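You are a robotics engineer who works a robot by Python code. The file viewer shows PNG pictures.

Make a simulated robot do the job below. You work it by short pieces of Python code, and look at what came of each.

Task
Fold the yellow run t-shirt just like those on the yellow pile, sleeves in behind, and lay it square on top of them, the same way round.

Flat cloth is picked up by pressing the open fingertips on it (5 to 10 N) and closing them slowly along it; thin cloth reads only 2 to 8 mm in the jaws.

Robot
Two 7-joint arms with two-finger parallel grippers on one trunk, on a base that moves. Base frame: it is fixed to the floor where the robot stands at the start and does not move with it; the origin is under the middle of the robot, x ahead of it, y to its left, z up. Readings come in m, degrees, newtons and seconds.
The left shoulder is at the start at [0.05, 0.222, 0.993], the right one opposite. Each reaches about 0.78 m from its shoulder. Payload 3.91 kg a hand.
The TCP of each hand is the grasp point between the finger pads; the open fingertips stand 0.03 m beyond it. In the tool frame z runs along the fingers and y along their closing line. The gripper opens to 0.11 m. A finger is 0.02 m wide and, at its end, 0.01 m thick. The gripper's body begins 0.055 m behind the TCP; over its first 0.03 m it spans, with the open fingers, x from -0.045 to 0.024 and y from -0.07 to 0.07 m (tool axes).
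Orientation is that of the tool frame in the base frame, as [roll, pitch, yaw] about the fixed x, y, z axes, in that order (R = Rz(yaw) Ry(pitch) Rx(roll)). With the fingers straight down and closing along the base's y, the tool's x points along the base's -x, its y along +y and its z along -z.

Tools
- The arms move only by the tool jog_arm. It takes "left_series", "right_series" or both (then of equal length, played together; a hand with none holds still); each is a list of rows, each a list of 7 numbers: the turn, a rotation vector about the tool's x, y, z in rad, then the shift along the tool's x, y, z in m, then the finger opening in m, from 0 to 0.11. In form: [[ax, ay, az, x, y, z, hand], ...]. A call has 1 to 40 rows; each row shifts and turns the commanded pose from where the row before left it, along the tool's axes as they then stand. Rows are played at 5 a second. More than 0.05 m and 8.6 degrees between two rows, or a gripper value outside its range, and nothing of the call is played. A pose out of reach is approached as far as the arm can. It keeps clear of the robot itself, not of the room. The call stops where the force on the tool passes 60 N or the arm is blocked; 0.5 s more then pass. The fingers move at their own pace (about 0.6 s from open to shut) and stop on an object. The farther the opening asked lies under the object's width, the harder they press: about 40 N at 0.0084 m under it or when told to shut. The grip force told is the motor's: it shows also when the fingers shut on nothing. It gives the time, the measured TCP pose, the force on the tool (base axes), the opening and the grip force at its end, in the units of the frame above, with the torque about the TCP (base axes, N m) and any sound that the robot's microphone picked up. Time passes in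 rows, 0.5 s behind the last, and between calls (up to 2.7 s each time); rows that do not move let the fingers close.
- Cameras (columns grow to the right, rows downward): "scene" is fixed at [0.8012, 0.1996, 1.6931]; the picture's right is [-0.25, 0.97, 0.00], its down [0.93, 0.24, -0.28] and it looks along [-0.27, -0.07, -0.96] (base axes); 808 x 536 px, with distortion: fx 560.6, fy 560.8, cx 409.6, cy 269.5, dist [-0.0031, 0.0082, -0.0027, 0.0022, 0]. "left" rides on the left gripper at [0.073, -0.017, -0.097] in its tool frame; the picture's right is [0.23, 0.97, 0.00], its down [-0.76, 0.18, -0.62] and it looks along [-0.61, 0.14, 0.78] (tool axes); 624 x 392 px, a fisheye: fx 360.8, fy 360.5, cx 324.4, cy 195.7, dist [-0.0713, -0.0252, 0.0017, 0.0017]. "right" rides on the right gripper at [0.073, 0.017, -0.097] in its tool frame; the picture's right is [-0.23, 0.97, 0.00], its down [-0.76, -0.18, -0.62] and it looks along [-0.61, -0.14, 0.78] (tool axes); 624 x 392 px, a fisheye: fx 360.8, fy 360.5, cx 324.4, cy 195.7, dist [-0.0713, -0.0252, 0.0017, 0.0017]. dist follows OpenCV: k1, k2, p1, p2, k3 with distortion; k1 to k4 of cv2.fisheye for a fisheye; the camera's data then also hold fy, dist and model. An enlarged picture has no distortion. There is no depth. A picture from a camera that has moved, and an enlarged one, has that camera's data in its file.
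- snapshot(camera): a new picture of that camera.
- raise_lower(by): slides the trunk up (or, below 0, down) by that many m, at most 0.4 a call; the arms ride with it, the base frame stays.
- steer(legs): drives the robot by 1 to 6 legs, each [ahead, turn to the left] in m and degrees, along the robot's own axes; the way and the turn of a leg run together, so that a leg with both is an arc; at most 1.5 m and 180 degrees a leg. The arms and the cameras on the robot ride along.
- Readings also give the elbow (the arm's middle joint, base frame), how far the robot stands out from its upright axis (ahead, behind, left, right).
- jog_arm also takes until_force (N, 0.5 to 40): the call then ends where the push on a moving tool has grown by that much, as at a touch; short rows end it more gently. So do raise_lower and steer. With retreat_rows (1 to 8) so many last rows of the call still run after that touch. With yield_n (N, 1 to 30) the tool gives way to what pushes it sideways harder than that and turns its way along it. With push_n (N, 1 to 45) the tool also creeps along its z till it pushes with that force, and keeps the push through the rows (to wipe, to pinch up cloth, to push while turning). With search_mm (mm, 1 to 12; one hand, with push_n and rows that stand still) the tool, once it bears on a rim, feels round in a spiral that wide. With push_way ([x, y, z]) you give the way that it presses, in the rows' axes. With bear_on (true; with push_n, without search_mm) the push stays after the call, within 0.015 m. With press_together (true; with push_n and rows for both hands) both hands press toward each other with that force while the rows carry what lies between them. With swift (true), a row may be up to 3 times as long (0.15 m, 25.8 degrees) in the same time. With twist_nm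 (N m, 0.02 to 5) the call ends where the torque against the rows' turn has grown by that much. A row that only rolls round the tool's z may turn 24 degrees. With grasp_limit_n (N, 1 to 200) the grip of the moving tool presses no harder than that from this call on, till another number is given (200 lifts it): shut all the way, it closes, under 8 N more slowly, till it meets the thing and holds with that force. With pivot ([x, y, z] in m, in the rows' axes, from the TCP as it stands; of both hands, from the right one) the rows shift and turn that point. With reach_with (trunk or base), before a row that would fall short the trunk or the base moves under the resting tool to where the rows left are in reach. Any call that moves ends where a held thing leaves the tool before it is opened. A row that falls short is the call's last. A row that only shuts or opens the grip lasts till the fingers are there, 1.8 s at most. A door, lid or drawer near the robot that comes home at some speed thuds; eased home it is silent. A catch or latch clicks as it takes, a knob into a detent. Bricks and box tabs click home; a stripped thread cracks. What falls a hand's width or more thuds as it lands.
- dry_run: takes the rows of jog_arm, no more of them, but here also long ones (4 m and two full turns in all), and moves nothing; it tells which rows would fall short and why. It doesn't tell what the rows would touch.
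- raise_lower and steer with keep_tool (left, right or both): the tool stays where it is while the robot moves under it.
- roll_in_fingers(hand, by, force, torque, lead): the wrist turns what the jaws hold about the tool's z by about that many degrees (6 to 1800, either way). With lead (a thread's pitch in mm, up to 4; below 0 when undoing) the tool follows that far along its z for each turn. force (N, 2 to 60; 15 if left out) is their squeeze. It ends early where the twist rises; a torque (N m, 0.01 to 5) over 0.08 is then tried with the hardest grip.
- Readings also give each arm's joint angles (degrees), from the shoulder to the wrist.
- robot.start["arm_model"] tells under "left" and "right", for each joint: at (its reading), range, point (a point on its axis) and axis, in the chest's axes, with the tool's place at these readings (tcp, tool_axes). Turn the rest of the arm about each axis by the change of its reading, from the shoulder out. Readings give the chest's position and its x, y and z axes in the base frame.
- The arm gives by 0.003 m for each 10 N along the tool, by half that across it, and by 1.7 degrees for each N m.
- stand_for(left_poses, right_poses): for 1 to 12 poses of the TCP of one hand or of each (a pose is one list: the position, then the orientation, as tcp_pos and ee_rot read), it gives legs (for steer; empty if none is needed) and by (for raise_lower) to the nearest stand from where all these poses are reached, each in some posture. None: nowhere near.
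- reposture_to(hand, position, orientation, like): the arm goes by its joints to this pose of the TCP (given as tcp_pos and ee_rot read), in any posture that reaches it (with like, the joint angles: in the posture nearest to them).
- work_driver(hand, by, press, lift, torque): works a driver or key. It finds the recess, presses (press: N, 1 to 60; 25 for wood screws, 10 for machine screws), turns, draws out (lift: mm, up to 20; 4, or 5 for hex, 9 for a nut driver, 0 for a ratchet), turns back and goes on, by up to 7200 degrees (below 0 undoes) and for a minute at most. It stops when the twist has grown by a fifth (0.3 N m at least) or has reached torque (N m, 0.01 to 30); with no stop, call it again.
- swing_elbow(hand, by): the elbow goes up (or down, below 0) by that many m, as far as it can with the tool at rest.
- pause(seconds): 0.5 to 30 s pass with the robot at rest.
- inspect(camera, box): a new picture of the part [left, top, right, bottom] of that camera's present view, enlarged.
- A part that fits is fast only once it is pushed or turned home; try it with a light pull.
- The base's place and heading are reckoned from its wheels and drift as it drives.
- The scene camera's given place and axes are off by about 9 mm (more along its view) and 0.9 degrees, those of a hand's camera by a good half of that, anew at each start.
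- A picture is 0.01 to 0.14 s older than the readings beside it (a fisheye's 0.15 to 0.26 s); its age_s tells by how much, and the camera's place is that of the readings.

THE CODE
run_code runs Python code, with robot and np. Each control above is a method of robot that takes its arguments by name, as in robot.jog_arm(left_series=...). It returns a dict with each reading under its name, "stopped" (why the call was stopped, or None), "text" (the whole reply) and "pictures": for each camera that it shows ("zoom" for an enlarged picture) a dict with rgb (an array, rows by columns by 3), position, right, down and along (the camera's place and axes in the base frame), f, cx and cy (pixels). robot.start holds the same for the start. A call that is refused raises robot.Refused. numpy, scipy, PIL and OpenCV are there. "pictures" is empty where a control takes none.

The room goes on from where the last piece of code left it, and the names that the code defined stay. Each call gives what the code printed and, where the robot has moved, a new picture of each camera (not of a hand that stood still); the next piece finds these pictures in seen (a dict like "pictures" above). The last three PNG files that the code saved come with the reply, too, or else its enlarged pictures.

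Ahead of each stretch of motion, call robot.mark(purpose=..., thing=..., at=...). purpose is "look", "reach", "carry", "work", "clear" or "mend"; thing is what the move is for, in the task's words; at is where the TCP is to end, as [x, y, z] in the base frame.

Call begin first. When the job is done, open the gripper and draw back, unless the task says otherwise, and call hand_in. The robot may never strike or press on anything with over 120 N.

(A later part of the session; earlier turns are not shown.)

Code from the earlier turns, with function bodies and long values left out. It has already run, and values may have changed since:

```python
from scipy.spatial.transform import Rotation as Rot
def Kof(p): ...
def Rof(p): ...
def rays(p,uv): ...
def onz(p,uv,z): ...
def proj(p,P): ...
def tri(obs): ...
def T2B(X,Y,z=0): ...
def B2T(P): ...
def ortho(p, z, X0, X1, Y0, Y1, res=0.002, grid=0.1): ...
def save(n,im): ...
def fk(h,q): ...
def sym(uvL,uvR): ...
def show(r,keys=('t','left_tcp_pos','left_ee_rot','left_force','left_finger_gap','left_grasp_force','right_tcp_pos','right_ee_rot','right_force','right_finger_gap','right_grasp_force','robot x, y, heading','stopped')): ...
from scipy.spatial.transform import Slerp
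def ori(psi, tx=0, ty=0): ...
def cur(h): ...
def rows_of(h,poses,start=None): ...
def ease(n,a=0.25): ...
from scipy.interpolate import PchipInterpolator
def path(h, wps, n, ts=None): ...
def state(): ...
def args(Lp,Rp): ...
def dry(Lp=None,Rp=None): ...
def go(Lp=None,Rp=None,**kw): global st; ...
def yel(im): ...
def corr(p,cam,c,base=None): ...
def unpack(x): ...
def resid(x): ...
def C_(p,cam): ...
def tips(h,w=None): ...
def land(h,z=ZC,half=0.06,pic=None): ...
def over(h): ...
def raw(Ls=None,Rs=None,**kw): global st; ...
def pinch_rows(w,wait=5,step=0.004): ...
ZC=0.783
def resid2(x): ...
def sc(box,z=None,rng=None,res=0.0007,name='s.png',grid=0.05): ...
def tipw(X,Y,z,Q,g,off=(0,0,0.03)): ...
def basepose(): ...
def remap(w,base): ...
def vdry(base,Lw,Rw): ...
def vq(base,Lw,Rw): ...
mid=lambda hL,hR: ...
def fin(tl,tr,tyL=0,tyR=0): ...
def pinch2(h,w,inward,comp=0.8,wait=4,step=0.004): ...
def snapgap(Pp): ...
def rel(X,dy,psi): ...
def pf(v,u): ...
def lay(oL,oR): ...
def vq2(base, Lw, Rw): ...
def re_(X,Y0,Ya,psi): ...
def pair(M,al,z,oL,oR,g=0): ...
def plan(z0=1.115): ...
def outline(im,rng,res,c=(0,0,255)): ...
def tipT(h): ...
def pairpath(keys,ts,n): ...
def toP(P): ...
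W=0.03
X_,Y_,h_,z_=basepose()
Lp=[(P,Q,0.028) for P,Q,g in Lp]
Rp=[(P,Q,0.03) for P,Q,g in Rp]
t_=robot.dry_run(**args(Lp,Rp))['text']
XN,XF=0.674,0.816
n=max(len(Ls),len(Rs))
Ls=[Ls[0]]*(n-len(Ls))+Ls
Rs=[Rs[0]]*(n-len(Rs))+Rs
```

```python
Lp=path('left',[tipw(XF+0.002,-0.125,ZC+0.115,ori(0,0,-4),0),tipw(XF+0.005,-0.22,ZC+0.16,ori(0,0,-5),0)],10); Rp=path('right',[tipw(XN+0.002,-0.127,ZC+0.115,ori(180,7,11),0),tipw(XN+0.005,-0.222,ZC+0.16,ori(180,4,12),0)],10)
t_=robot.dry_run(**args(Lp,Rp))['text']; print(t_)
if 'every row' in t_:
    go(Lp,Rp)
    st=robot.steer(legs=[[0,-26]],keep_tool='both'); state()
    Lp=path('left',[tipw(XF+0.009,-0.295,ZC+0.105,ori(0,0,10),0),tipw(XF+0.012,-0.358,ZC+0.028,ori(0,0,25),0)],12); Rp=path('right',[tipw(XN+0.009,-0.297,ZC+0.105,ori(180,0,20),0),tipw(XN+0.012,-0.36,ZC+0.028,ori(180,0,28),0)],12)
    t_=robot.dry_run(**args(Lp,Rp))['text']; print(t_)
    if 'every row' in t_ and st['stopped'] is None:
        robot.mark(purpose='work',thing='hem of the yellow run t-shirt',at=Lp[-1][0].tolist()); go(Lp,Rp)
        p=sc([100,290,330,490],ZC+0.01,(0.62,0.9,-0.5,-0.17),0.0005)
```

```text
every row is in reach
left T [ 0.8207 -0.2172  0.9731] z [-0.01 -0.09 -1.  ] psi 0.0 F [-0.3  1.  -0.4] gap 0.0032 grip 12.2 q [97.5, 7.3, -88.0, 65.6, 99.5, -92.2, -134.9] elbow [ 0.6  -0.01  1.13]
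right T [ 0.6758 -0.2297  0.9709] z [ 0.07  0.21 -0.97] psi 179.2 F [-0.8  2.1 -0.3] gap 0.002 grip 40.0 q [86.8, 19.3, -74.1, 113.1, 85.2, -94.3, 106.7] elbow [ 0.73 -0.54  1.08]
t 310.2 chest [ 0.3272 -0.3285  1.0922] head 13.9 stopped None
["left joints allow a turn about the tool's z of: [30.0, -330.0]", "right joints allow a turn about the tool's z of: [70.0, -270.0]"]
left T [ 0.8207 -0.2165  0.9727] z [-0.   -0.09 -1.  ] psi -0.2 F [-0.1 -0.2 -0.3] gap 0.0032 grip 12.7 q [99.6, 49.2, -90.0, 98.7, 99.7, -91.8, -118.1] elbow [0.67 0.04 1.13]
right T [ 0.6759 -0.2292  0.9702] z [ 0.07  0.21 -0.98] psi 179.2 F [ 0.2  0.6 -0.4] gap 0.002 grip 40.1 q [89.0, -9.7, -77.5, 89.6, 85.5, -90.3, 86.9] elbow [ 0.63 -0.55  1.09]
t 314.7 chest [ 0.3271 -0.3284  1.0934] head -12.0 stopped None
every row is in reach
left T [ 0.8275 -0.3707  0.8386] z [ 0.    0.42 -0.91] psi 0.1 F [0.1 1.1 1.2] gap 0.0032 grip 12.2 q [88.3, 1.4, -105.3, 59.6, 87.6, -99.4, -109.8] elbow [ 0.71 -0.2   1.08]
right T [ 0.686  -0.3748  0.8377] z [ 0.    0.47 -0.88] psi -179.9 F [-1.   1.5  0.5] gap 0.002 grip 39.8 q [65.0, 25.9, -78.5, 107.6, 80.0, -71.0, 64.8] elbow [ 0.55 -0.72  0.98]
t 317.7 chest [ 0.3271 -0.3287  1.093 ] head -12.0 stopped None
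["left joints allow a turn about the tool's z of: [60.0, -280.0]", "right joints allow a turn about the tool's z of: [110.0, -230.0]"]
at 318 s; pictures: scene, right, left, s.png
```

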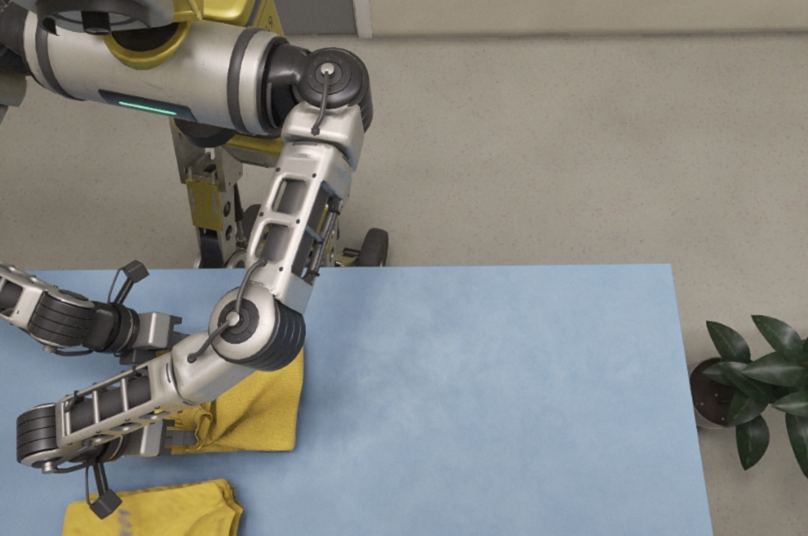

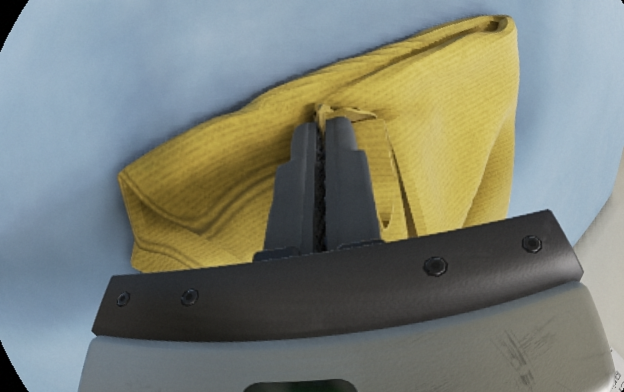

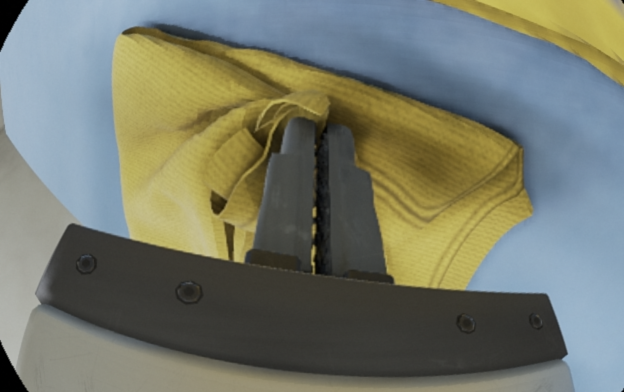

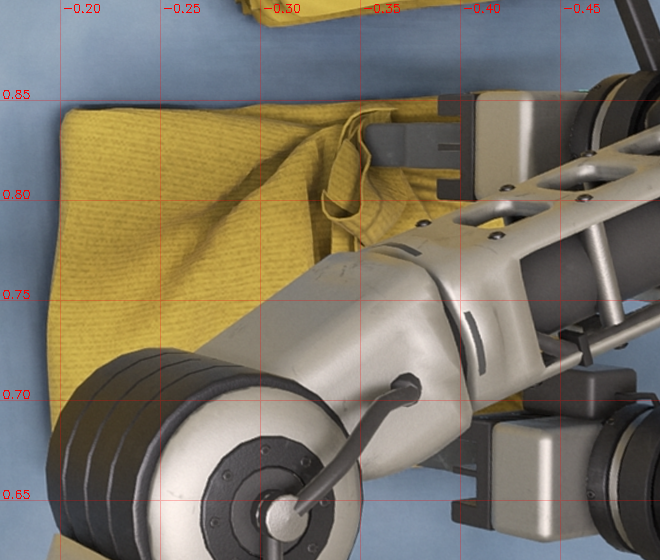

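```python
state()
```

```text
left T [ 0.8275 -0.3707  0.8386] z [ 0.    0.42 -0.91] psi 0.1 F [0.1 1.1 1.2] gap 0.0032 grip 12.2 q [88.3, 1.4, -105.3, 59.6, 87.6, -99.4, -109.8] elbow [ 0.71 -0.2   1.08]
right T [ 0.686  -0.3748  0.8377] z [ 0.    0.47 -0.88] psi -179.9 F [-1.   1.5  0.5] gap 0.002 grip 39.8 q [65.0, 25.9, -78.5, 107.6, 80.0, -71.0, 64.8] elbow [ 0.55 -0.72  0.98]
t 317.7 chest [ 0.3271 -0.3287  1.093 ] head -12.0 stopped None
at 318 s; pictures: none, as the robot has not moved
```

```python
s=robot.snapshot(camera='scene')['pictures']['scene']
save('a.png',s['rgb'])
L=robot.snapshot(camera='left')['pictures']['left']; R_=robot.snapshot(camera='right')['pictures']['right']
save('b.png',np.vstack([L['rgb'],R_['rgb']]))
p=C_(s,'scene')
print(proj(p,T2B(0.76,-0.33,ZC)))
```

```text
[[217.1    393.4968]]
at 318 s; pictures: a.png, b.png
```

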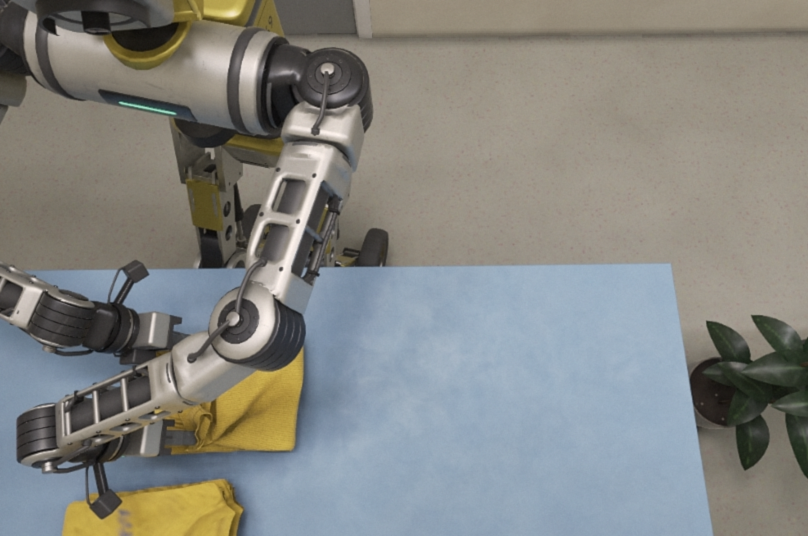

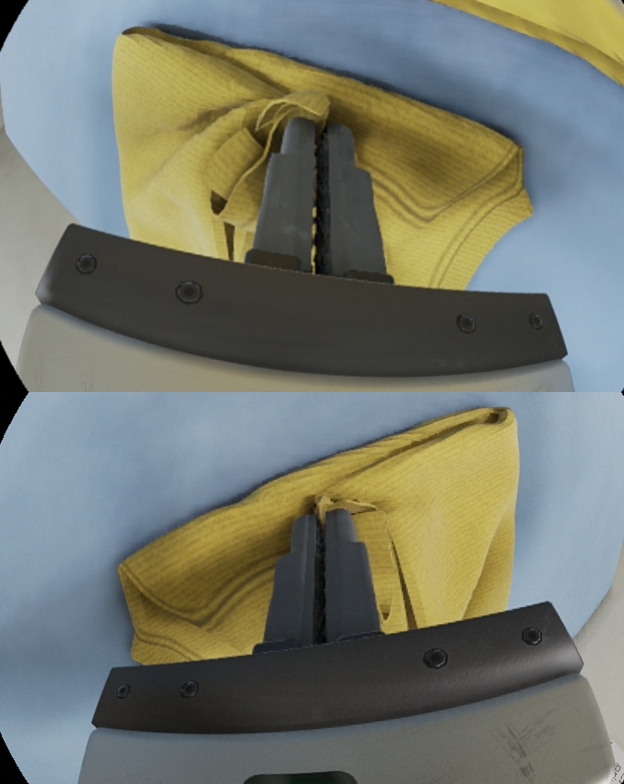

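```python
p=sc([60,300,380,512],ZC+0.01,(0.60,0.95,-0.52,-0.12),0.0005)
save('a.png',p['rgb'])
save('b.png',np.hstack([ortho(C_(L,'left'),ZC+0.008,0.62,0.92,-0.52,-0.14,0.0006,0.05),ortho(C_(R_,'right'),ZC+0.008,0.62,0.92,-0.52,-0.14,0.0006,0.05)]))
```

```text
at 318 s; pictures: s.png, a.png, b.png
```

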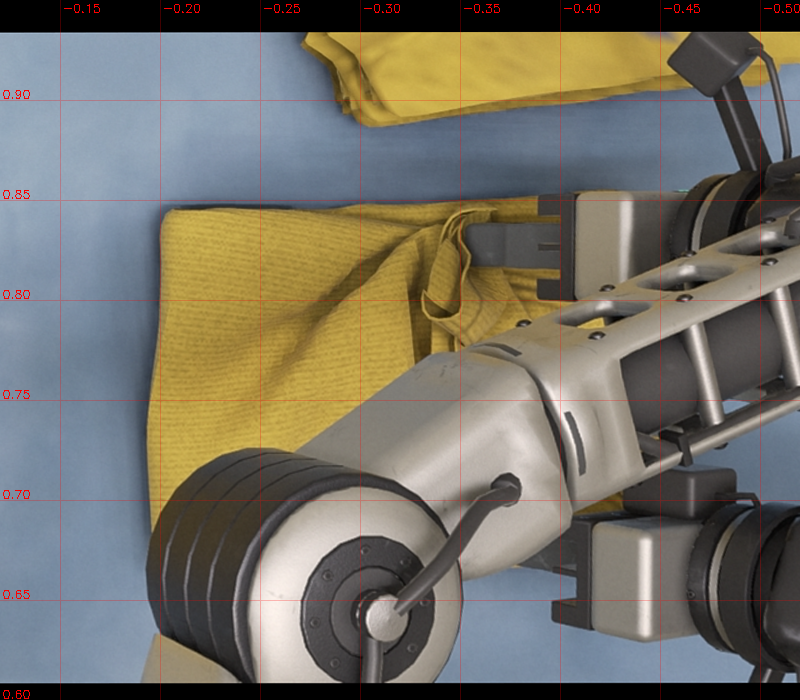

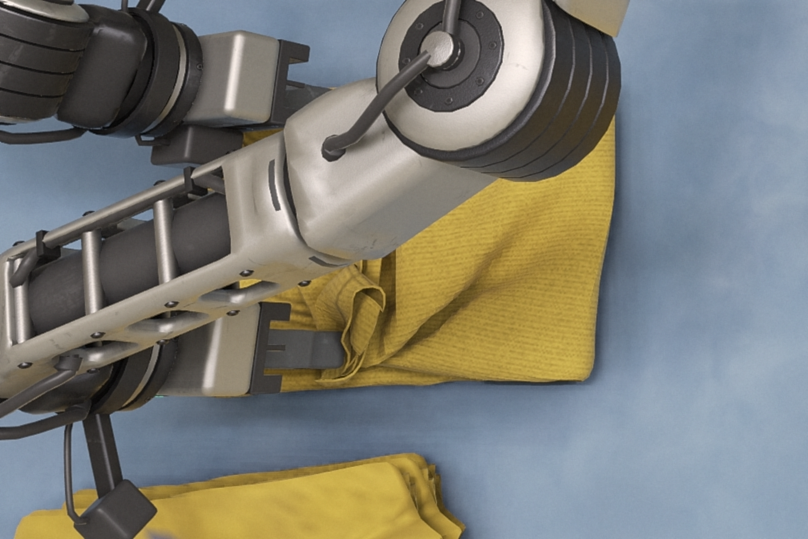

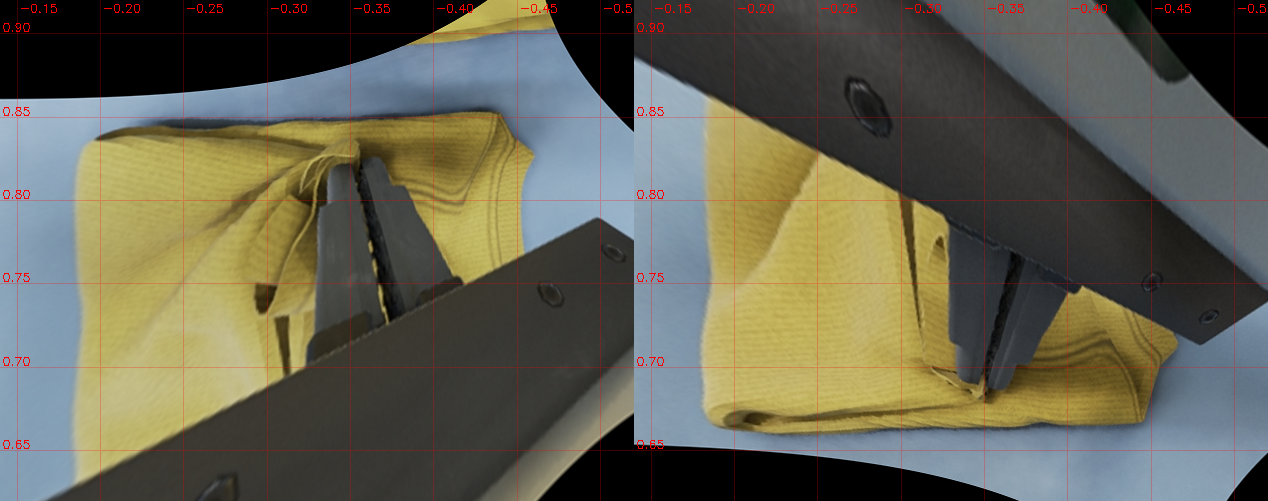

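```python
l,r_=tipT('left'),tipT('right'); print(l,r_)
Lp=path('left',[tipw(0.830,-0.372,ZC+0.055,ori(0,0,25),0),tipw(0.832,-0.390,ZC+0.05,ori(0,0,27),0),tipw(0.833,-0.400,ZC+0.026,ori(0,0,28),0)],10)
Rp=path('right',[tipw(0.686,-0.376,ZC+0.055,ori(180,0,28),0),tipw(0.686,-0.394,ZC+0.05,ori(180,0,29),0),tipw(0.686,-0.405,ZC+0.026,ori(180,0,30),0)],10)
dry(Lp,Rp)
```

```text
[ 0.8276 -0.358   0.8114] [ 0.686  -0.3607  0.8112]
left_series 10 max step 0.0104 0.8
right_series 10 max step 0.0103 0.4
every row is in reach
at 318 s; pictures: scene
```

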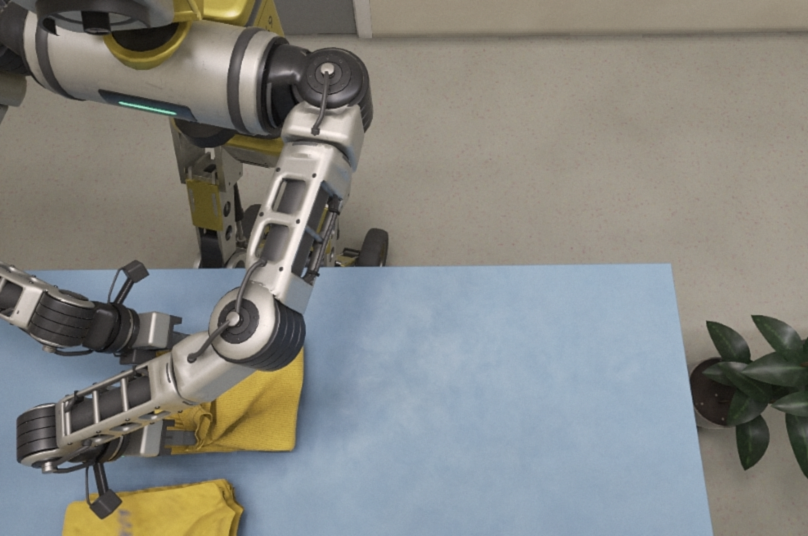

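```python
robot.mark(purpose='work',thing='yellow run t-shirt (half fold, hem to the shoulders)',at=[float(v) for v in Lp[-1][0]])
go(Lp,Rp)
L=robot.snapshot(camera='left')['pictures']['left']; R_=robot.snapshot(camera='right')['pictures']['right']
p=sc([60,300,380,512],ZC+0.01,(0.60,0.95,-0.52,-0.12),0.0005)
save('b.png',np.hstack([ortho(C_(L,'left'),ZC+0.008,0.62,0.92,-0.52,-0.14,0.0006,0.05),ortho(C_(R_,'right'),ZC+0.008,0.62,0.92,-0.52,-0.14,0.0006,0.05)]))
```

```text
left T [ 0.833  -0.4145  0.8352] z [-0.01  0.47 -0.88] psi -0.2 F [0.4 0.5 1.6] gap 0.0031 grip 11.7 q [84.8, -13.2, -105.7, 36.4, 85.8, -102.1, -118.9] elbow [ 0.68 -0.27  1.06]
right T [ 0.686  -0.4196  0.8345] z [-0.    0.5  -0.87] psi -180.0 F [0.1 0.1 1.6] gap 0.002 grip 39.8 q [63.1, 34.3, -76.6, 109.3, 84.3, -69.2, 57.1] elbow [ 0.52 -0.75  0.98]
t 320.3 chest [ 0.3271 -0.3285  1.0944] head -12.0 stopped None
["left joints allow a turn about the tool's z of: [50.0, -290.0]", "right joints allow a turn about the tool's z of: [110.0, -230.0]"]
at 320 s; pictures: scene, right, left, s.png, b.png
```

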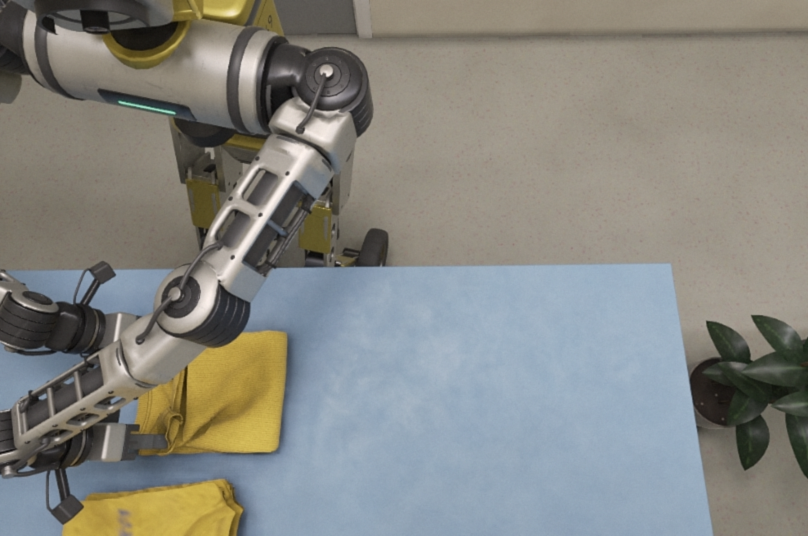

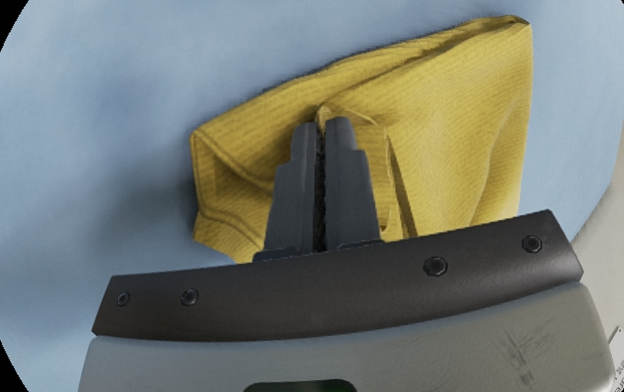

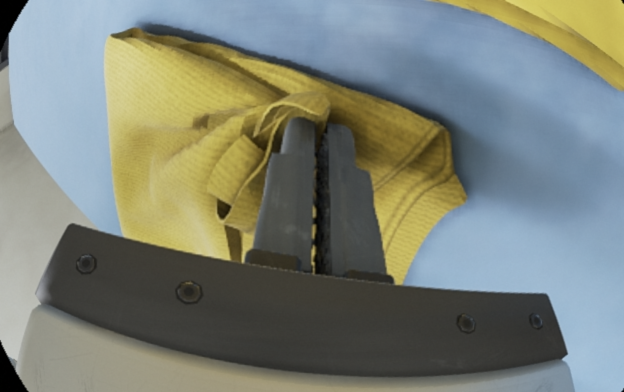

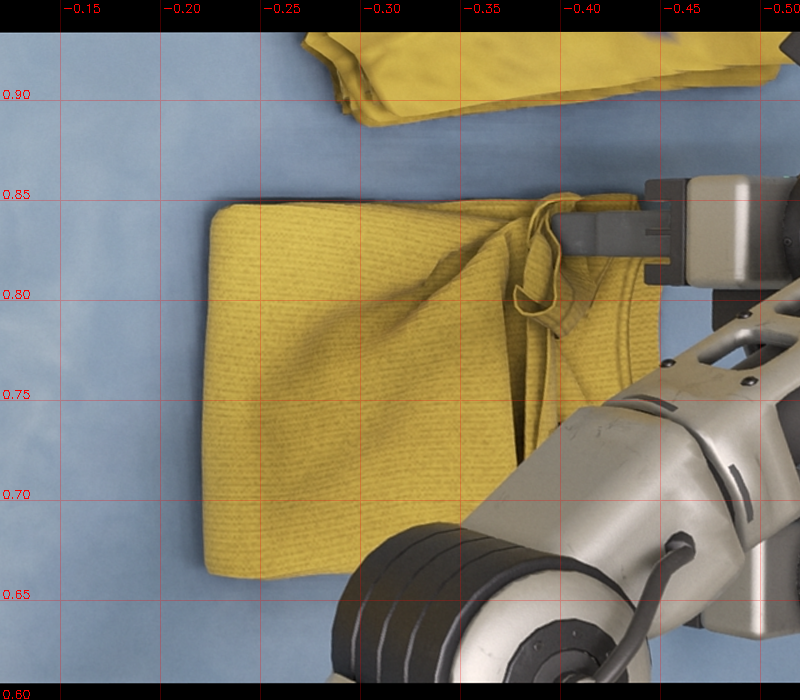

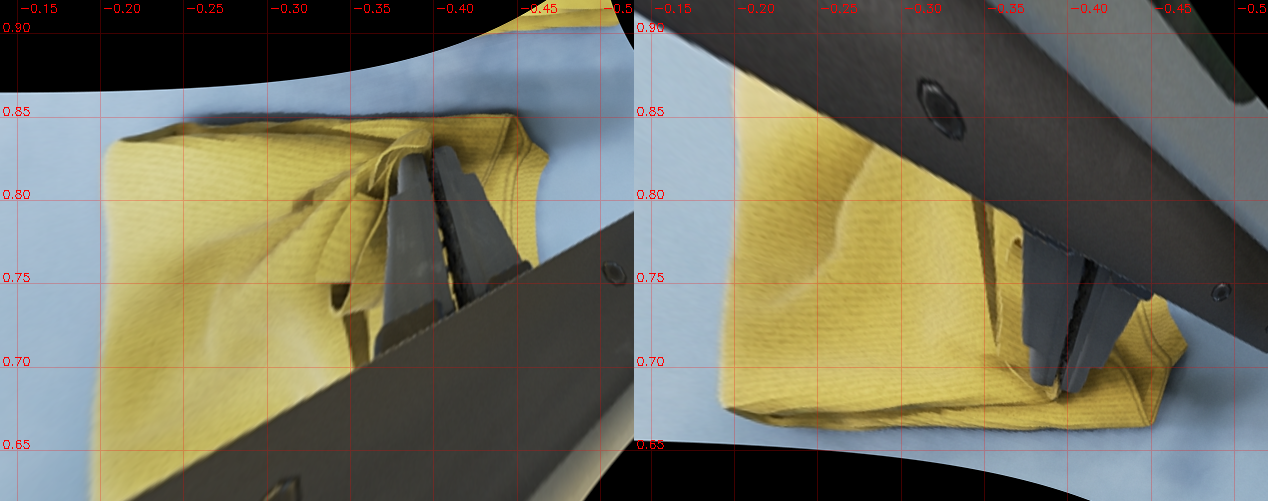

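```python
import linecache
ks=[k for k in linecache.cache if not k.startswith('/')]
print(len(ks),ks[-5:])
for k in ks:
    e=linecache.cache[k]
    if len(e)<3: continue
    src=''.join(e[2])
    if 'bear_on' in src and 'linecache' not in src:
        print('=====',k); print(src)
```

```text
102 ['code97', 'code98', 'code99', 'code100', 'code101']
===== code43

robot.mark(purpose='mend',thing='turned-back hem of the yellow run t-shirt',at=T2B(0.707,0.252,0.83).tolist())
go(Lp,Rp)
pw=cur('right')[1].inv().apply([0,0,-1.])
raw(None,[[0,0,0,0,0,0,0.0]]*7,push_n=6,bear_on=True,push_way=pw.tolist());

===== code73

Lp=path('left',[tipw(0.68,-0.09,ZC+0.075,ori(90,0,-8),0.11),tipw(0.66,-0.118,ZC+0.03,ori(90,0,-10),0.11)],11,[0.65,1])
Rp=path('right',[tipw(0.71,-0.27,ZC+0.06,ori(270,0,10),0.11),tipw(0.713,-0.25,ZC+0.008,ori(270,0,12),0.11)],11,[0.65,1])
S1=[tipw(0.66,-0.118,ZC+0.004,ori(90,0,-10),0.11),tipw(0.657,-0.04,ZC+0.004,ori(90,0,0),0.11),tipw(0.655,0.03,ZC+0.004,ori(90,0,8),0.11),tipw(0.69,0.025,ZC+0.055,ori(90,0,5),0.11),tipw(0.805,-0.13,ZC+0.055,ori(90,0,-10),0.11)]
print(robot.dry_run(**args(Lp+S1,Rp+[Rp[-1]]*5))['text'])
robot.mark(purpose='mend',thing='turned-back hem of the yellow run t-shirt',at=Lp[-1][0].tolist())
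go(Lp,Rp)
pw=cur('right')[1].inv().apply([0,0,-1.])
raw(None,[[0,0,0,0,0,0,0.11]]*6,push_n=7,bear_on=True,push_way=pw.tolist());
at 320 s; pictures: none, as the robot has not moved
```

```python
l,r_=tipT('left'),tipT('right'); print(l,r_)
def relp(h,t,psi,ty):
    Q=ori(psi,0,ty)
    return [tipw(t[0],t[1]-0.002,t[2]-0.002,Q,0.012),tipw(t[0],t[1]-0.008,t[2]-0.002,Q,0.022),tipw(t[0],t[1]-0.012,t[2]+0.002,Q,0.026),tipw(t[0],t[1]-0.02,t[2]+0.016,Q,0.026),tipw(t[0],t[1]-0.028,t[2]+0.036,Q,0.026)]
Lr=relp('left',l,0,28); Rr=relp('right',r_,180,30)
def path_from(w0,wps,n,ts=None):
    p,Rr_,g0=w0; Ps=np.array([p]+[w[0] for w in wps]); Qs=Rot.concatenate([Rr_]+[w[1] for w in wps]); G=[g0]+[w[2] for w in wps]
    if ts is None:
        d=np.linalg.norm(np.diff(Ps,axis=0),axis=1)+0.1*(Qs[:-1].inv()*Qs[1:]).magnitude()+1e-5; ts=np.r_[0,np.cumsum(d)]/d.sum()
    else: ts=np.r_[0,ts]
    s=np.clip(ease(n),0,1); f=PchipInterpolator(ts,Ps); sl=Slerp(ts,Qs)
    return [(f(u),sl(min(u,ts[-1])),float(np.interp(u,ts,G))) for u in s]
Lp=Lr+path_from(Lr[-1],[tipw(0.82,-0.32,ZC+0.09,ori(35,0,8),0.06),tipw(0.765,-0.245,ZC+0.075,ori(82,0,-12),0.105),tipw(0.757,-0.248,ZC+0.045,ori(90,0,-15),0.11)],18,[0.4,0.85,1])
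Rp=Rr+path_from(Rr[-1],[tipw(0.69,-0.43,ZC+0.085,ori(210,0,25),0.06),tipw(0.75,-0.37,ZC+0.08,ori(262,0,20),0.105),tipw(0.757,-0.35,ZC+0.06,ori(270,0,18),0.11)],18,[0.4,0.85,1])
dry(Lp,Rp)
Lq=tipw(0.757,-0.25,ZC+0.012,ori(90,0,-15),0.11)
S=[tipw(0.757,-0.335,ZC+0.012,ori(270,0,15),0.11),tipw(0.757,-0.39,ZC+0.0105,ori(270,0,3),0.11),tipw(0.757,-0.455,ZC+0.009,ori(270,0,-8),0.11)]
print(robot.dry_run(**args(Lp+[Lq]*4,Rp+[Rp[-1]]+S))['text'])
```

```text
[ 0.8328 -0.4005  0.8087] [ 0.6859 -0.4046  0.8085]
left_series 23 max step 0.0215 7.3
right_series 23 max step 0.0215 7.5
every row is in reach
every row is in reach
at 320 s; pictures: scene
```

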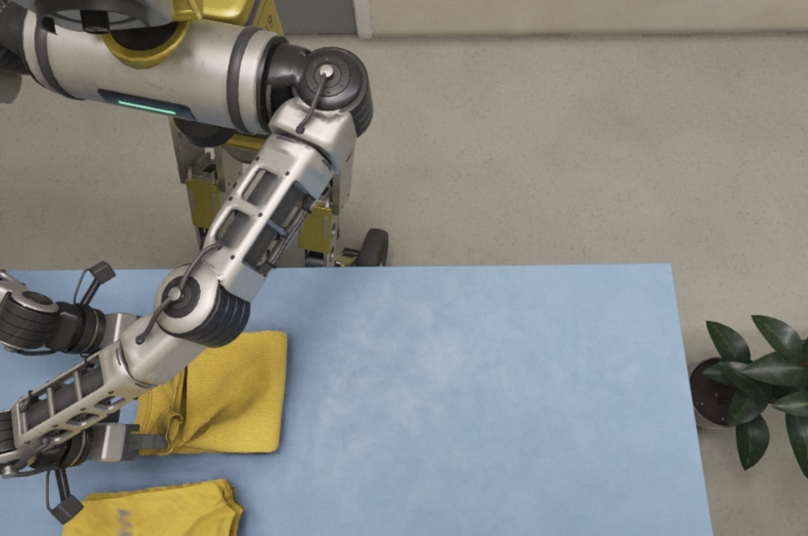

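```python
robot.mark(purpose='clear',thing='hem of the yellow run t-shirt',at=Lr[-1][0].tolist())
go(Lp[:5],Rp[:5])
Lp2=path('left',[tipw(0.82,-0.32,ZC+0.09,ori(35,0,8),0.06),tipw(0.765,-0.245,ZC+0.075,ori(82,0,-12),0.105),tipw(0.757,-0.248,ZC+0.045,ori(90,0,-15),0.11)],18,[0.4,0.85,1])
Rp2=path('right',[tipw(0.69,-0.43,ZC+0.085,ori(210,0,25),0.06),tipw(0.75,-0.37,ZC+0.08,ori(262,0,20),0.105),tipw(0.757,-0.35,ZC+0.06,ori(270,0,18),0.11)],18,[0.4,0.85,1])
p=sc([60,300,380,512],ZC+0.01,(0.60,0.95,-0.52,-0.12),0.0005)
```

```text
left T [ 0.8331 -0.4423  0.8707] z [ 0.    0.47 -0.88] psi -0.2 F [ 0.6  1.9 -0.1] gap 0.026 grip 0.0 q [86.4, -23.1, -104.5, 20.4, 84.7, -105.5, -126.0] elbow [ 0.65 -0.31  1.07]
right T [ 0.6858 -0.4476  0.8708] z [-0.    0.5  -0.87] psi -180.0 F [ 0.3  2.2 -1.2] gap 0.026 grip 0.1 q [65.9, 38.9, -72.8, 111.8, 89.9, -73.2, 55.5] elbow [ 0.51 -0.77  1.  ]
t 322.1 chest [ 0.3271 -0.3286  1.0944] head -12.0 stopped None
["left joints allow a turn about the tool's z of: [40.0, -290.0]", "right joints allow a turn about the tool's z of: [110.0, -220.0]"]
at 323 s; pictures: scene, right, left, s.png
```

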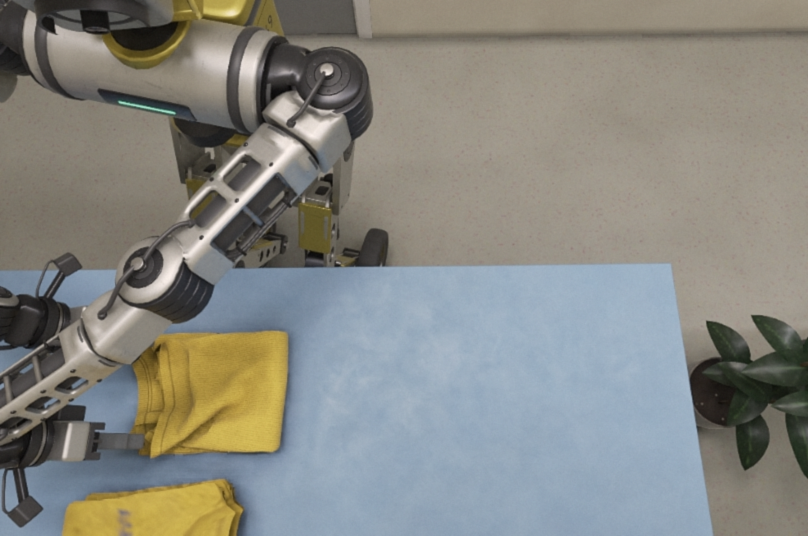

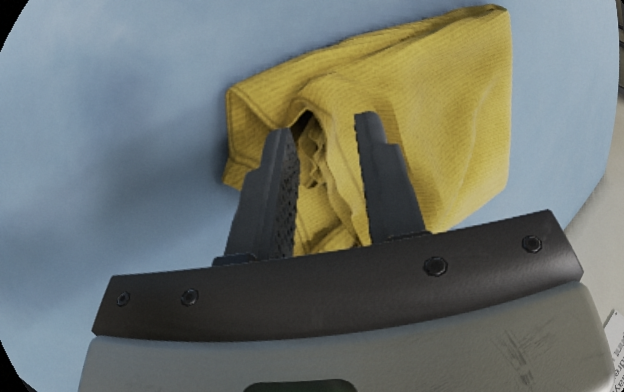

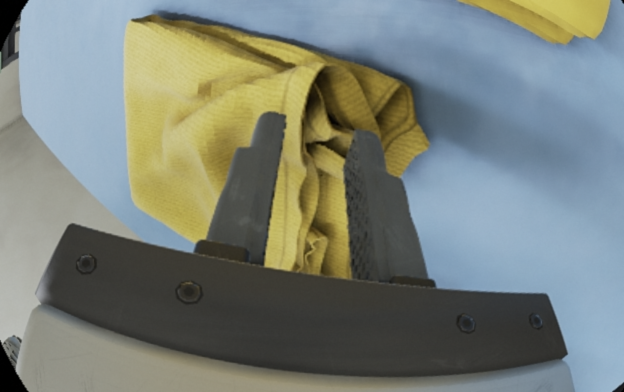

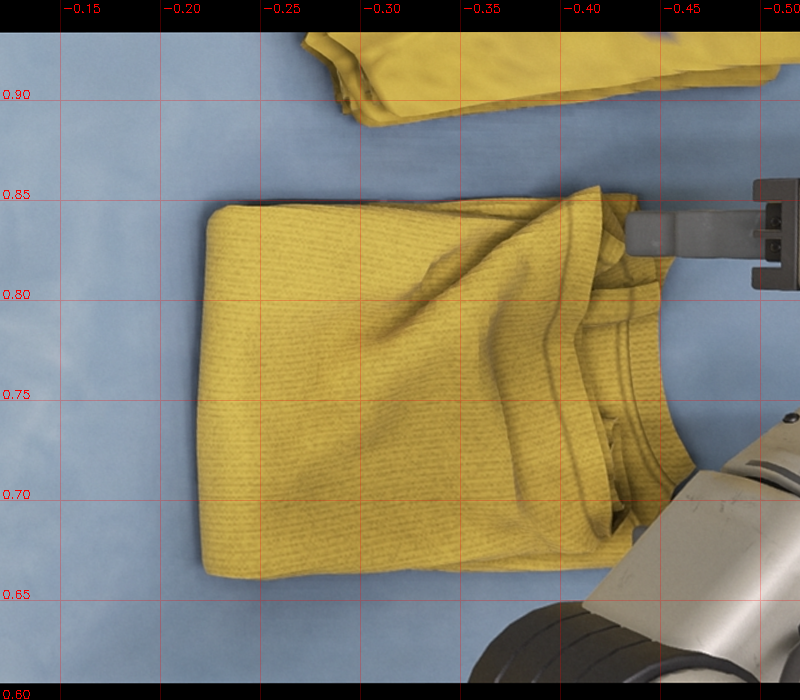

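```python
a=robot.inspect(camera='left',box=[190,20,470,290])['pictures']['zoom']; b=robot.inspect(camera='right',box=[190,30,470,290])['pictures']['zoom']
save('a.png',a['rgb']); save('b.png',b['rgb'])
p=sc([100,315,240,470]); save('c.png',p['rgb'])
```

```text
at 323 s; pictures: a.png, b.png, c.png
```

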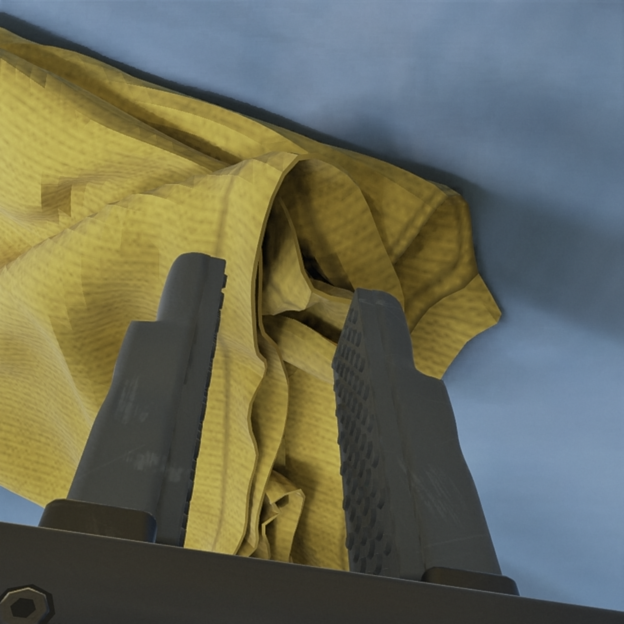

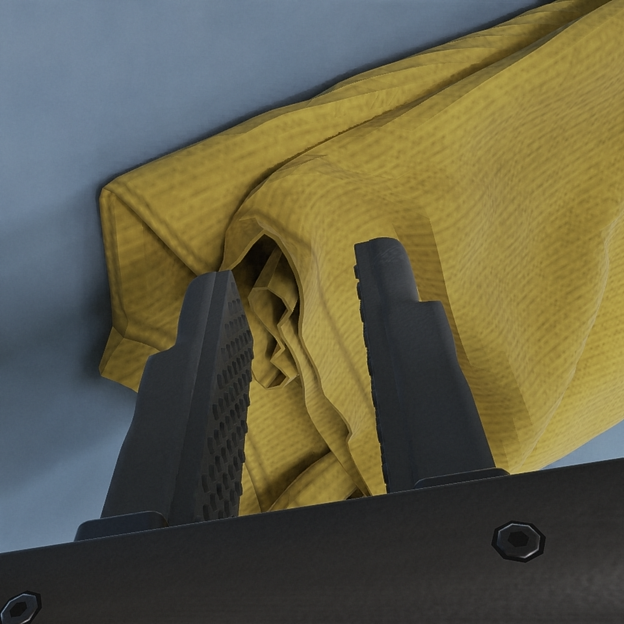

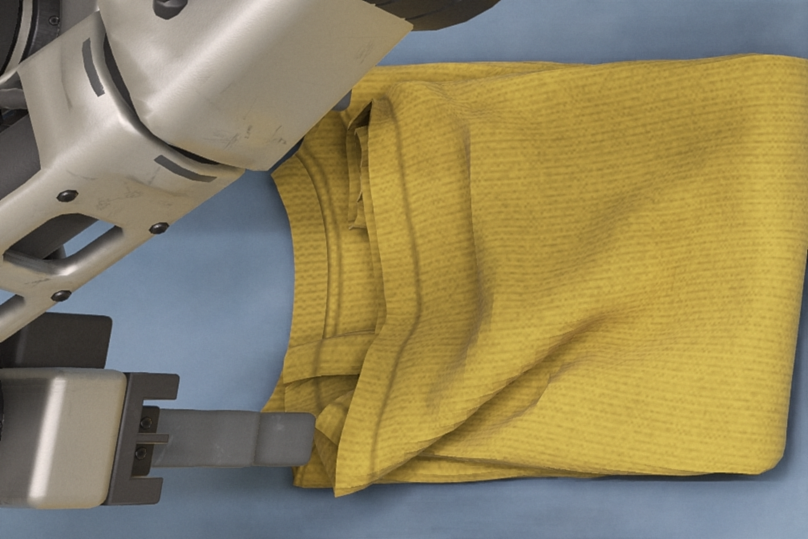

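```python
A=C_(a,'left'); B=C_(b,'right')
for n_,obs in dict(farhem=[(p,(337,495)),(A,(300,155))],nearhem=[(p,(375,98)),(B,(258,218))],farsh=[(p,(293,487)),(A,(463,195))],farcollar=[(p,(262,412)),(A,(500,320))]).items():
    X,e=tri(obs); print(n_,B2T(X),e)
for uv in [(103,188),(100,373),(120,330)]: print('R',uv,B2T(onz(B,uv,0.785)[0]),B2T(onz(B,uv,0.79)[0]))
for uv in [(463,195),(500,320),(478,275)]: print('L',uv,B2T(onz(A,uv,0.785)[0]),B2T(onz(A,uv,0.79)[0]))
save('l.png',np.hstack([ortho(A,0.788,0.76,0.88,-0.49,-0.35,0.00025,0.02),ortho(B,0.788,0.64,0.76,-0.49,-0.35,0.00025,0.02)]))
```

```text
farhem [ 0.854  -0.4117  0.8106] [5.5, 10.5]
nearhem [ 0.6838 -0.4183  0.8061] [0.2, 0.4]
farsh [ 0.851  -0.4463  0.7795] [7.5, 13.2]
farcollar [ 0.8194 -0.4684  0.7733] [7.1, 10.9]
R (103, 188) [ 0.6676 -0.4501  0.785 ] [ 0.6661 -0.451   0.79  ]
R (100, 373) [ 0.7169 -0.4724  0.785 ] [ 0.7141 -0.4726  0.79  ]
R (120, 330) [ 0.707  -0.4617  0.785 ] [ 0.7044 -0.4622  0.79  ]
L (463, 195) [ 0.8495 -0.4486  0.785 ] [ 0.851  -0.4495  0.79  ]
L (500, 320) [ 0.822  -0.4709  0.785 ] [ 0.8242 -0.4712  0.79  ]
L (478, 275) [ 0.8313 -0.4604  0.785 ] [ 0.8333 -0.461   0.79  ]
at 323 s; pictures: l.png
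```

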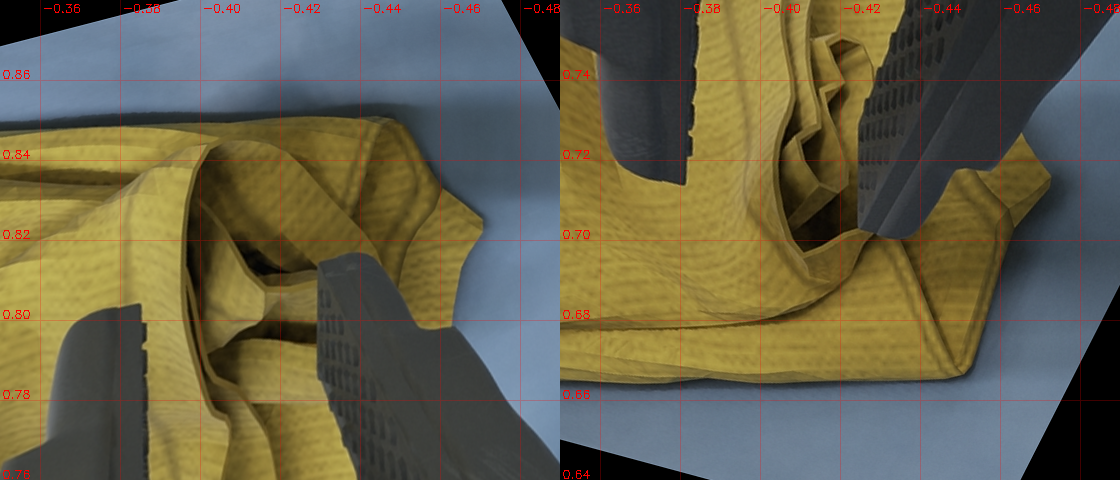

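```python
W=0.054
Lp=path('left',[tipw(0.835,-0.414,0.829,ori(0,0,11),W)],6)
Rp=path('right',[tipw(0.690,-0.417,0.829,ori(180,0,11),W)],6)
L2=[tipw(0.835,-0.416,0.789,ori(0,0,11),W),tipw(0.835,-0.404,0.789,ori(0,0,20),0),tipw(0.835,-0.39,0.85,ori(0,0,18),0)]
R2=[tipw(0.690,-0.419,0.789,ori(180,0,11),W),tipw(0.690,-0.407,0.789,ori(180,0,20),0),tipw(0.690,-0.393,0.85,ori(180,0,18),0)]
t_=robot.dry_run(**args(Lp+L2,Rp+R2))['text']; print(t_)
if 'every row' in t_:
    robot.mark(purpose='reach',thing='open end of the folded yellow run t-shirt',at=L2[0][0].tolist())
    go(Lp,Rp)
    pl=robot.snapshot(camera='left')['pictures']['left']; pr=robot.snapshot(camera='right')['pictures']['right']
    save('l.png',np.hstack([land('left',0.788,pic=pl)[:500,:500],land('right',0.788,pic=pr)[:500,:500]]))
```

```text
every row is in reach
left T [ 0.8348 -0.4201  0.8587] z [ 0.    0.18 -0.98] psi 0.1 F [-0.2 -0.1  0. ] gap 0.054 grip 0.1 q [89.0, 1.2, -99.1, 57.8, 90.0, -91.5, -111.1] elbow [ 0.71 -0.2   1.08]
right T [ 0.6905 -0.4236  0.8585] z [-0.    0.2  -0.98] psi 179.7 F [-0.4  0.2  0.8] gap 0.054 grip 0.0 q [74.5, 25.7, -82.0, 108.0, 81.2, -84.8, 69.0] elbow [ 0.57 -0.72  1.02]
t 324.3 chest [ 0.3271 -0.3288  1.0937] head -12.0 stopped None
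["left joints allow a turn about the tool's z of: [60.0, -280.0]", "right joints allow a turn about the tool's z of: [100.0, -240.0]"]
at 324 s; pictures: scene, right, left, l.png
```

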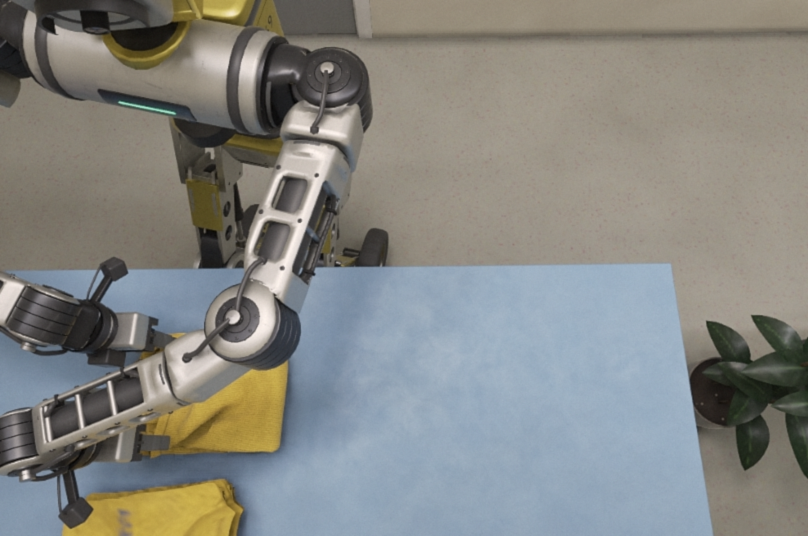

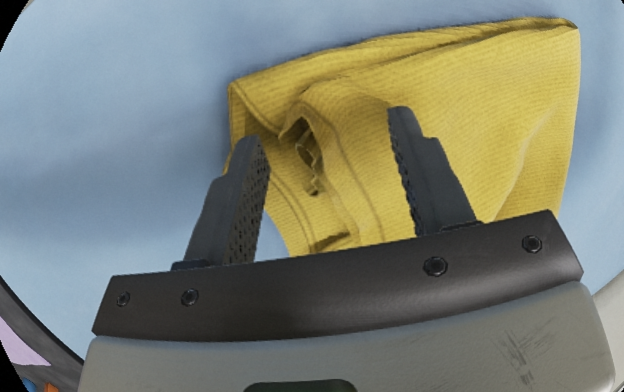

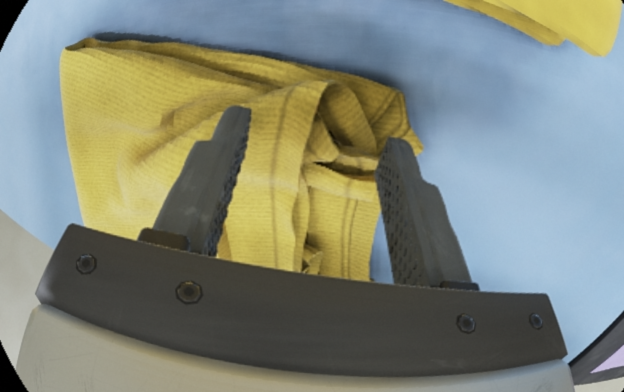

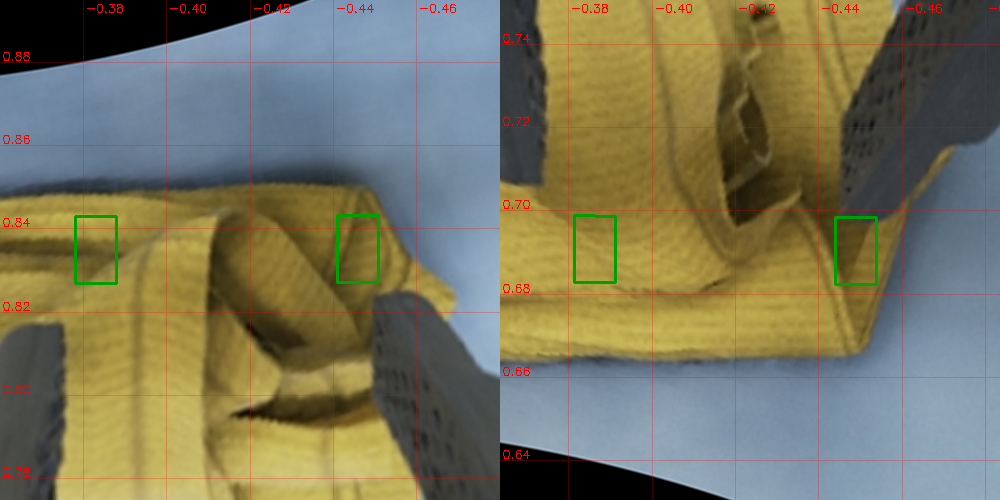

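```python
def closing(X,Yc,zc,psi,W,th0,thmax,drag,wait=5):
    t0=np.radians(th0); D=(W+0.01)*np.sin(t0); Iy=Yc+W/2*np.cos(t0); Iz=zc+W/2*np.sin(t0)
    out=[tipw(X,Yc,zc,ori(psi,0,th0),W)]*wait; g=W
    while g>1e-6:
        g=g-0.004 if g>0.0075 else 0.0
        ge=max(g,0.008); th=min(np.radians(thmax),np.arcsin(min(1,D/(ge+0.01))))
        out.append(tipw(X,Iy-drag*(W-ge)/(W-0.008)-ge/2*np.cos(th),Iz-ge/2*np.sin(th),ori(psi,0,np.degrees(th)),round(g,4)))
    return out+[out[-1]]*2
def rel_rows(Pp):
    rows=[]; P0,Q0,_=Pp[0]
    for P,Q,g in Pp:
        rows.append([*[float(v) for v in (Q0.inv()*Q).as_rotvec()],*[float(v) for v in Q0.inv().apply(P-P0)],float(g)]); P0,Q0=P,Q
    return rows
go(path('left',[tipw(0.835,-0.4155,0.7925,ori(0,0,11),W)],5),path('right',[tipw(0.690,-0.418,0.7925,ori(180,0,11),W)],5))
robot.mark(purpose='work',thing='open end of the folded yellow run t-shirt',at=tipw(0.835,-0.403,0.79,ori(0,0,20),0)[0].tolist())
Ls=rel_rows(closing(0.835,-0.4155,0.7925,0,W,11,20,0.008)); Rs=rel_rows(closing(0.690,-0.418,0.7925,180,W,11,20,0.008))
raw(Ls,Rs,push_n=7);
print(tipT('left'),tipT('right'))
```

```text
left T [ 0.8351 -0.4212  0.8213] z [-0.01  0.19 -0.98] psi 0.1 F [0.4 0.4 0.6] gap 0.054 grip 0.0 q [84.9, -0.7, -100.3, 53.8, 87.8, -89.1, -112.6] elbow [ 0.71 -0.21  1.06]
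right T [ 0.6899 -0.4229  0.8215] z [-0.    0.19 -0.98] psi -179.8 F [ 0.2 -0.1  0.6] gap 0.054 grip 0.1 q [70.9, 25.4, -84.7, 106.3, 76.9, -81.9, 67.4] elbow [ 0.56 -0.72  1.  ]
t 325.6 chest [ 0.3271 -0.3286  1.0938] head -12.0 stopped None
["left joints allow a turn about the tool's z of: [60.0, -280.0]", "right joints allow a turn about the tool's z of: [120.0, -240.0]"]
left T [ 0.8344 -0.4086  0.8175] z [-0.    0.35 -0.94] psi 0.2 F [-1.3 -0.3  7.3] gap 0.0097 grip 39.9 q [84.2, -5.6, -103.3, 46.9, 86.2, -95.5, -114.5] elbow [ 0.7  -0.23  1.06]
right T [ 0.6897 -0.4093  0.8166] z [ 0.01  0.34 -0.94] psi -179.8 F [0.8 0.7 7.4] gap 0.0063 grip 39.4 q [66.6, 27.8, -82.0, 106.8, 77.5, -74.5, 63.8] elbow [ 0.55 -0.73  0.99]
t 330.4 chest [ 0.3264 -0.3285  1.0938] head -12.0 stopped None
[]
[ 0.8343 -0.3982  0.7894] [ 0.69   -0.399   0.7884]
at 330 s; pictures: scene, right, left
```

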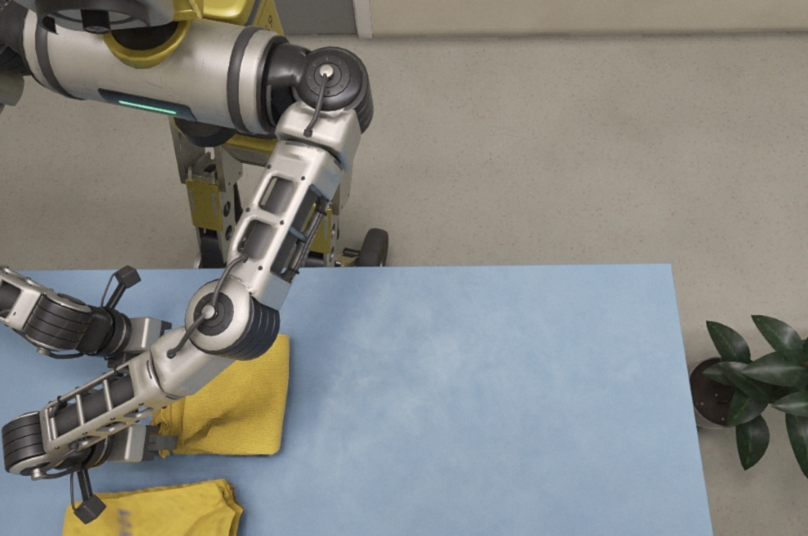

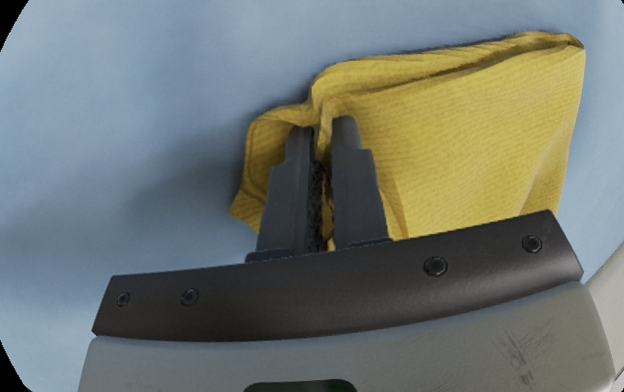

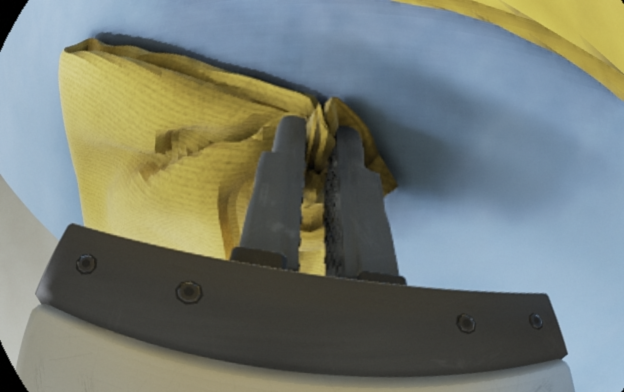

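```python
a=robot.inspect(camera='left',box=[230,50,420,240])['pictures']['zoom']; b=robot.inspect(camera='right',box=[210,40,400,230])['pictures']['zoom']
save('a.png',np.hstack([a['rgb'],b['rgb']]))
save('l.png',np.hstack([ortho(C_(seen['left'],'left'),0.788,0.74,0.88,-0.49,-0.35,0.00028,0.02),ortho(C_(seen['right'],'right'),0.788,0.64,0.78,-0.49,-0.35,0.00028,0.02)]))
p=sc([100,315,300,470]); save('c.png',p['rgb'])
```

```text
at 330 s; pictures: a.png, l.png, c.png
```

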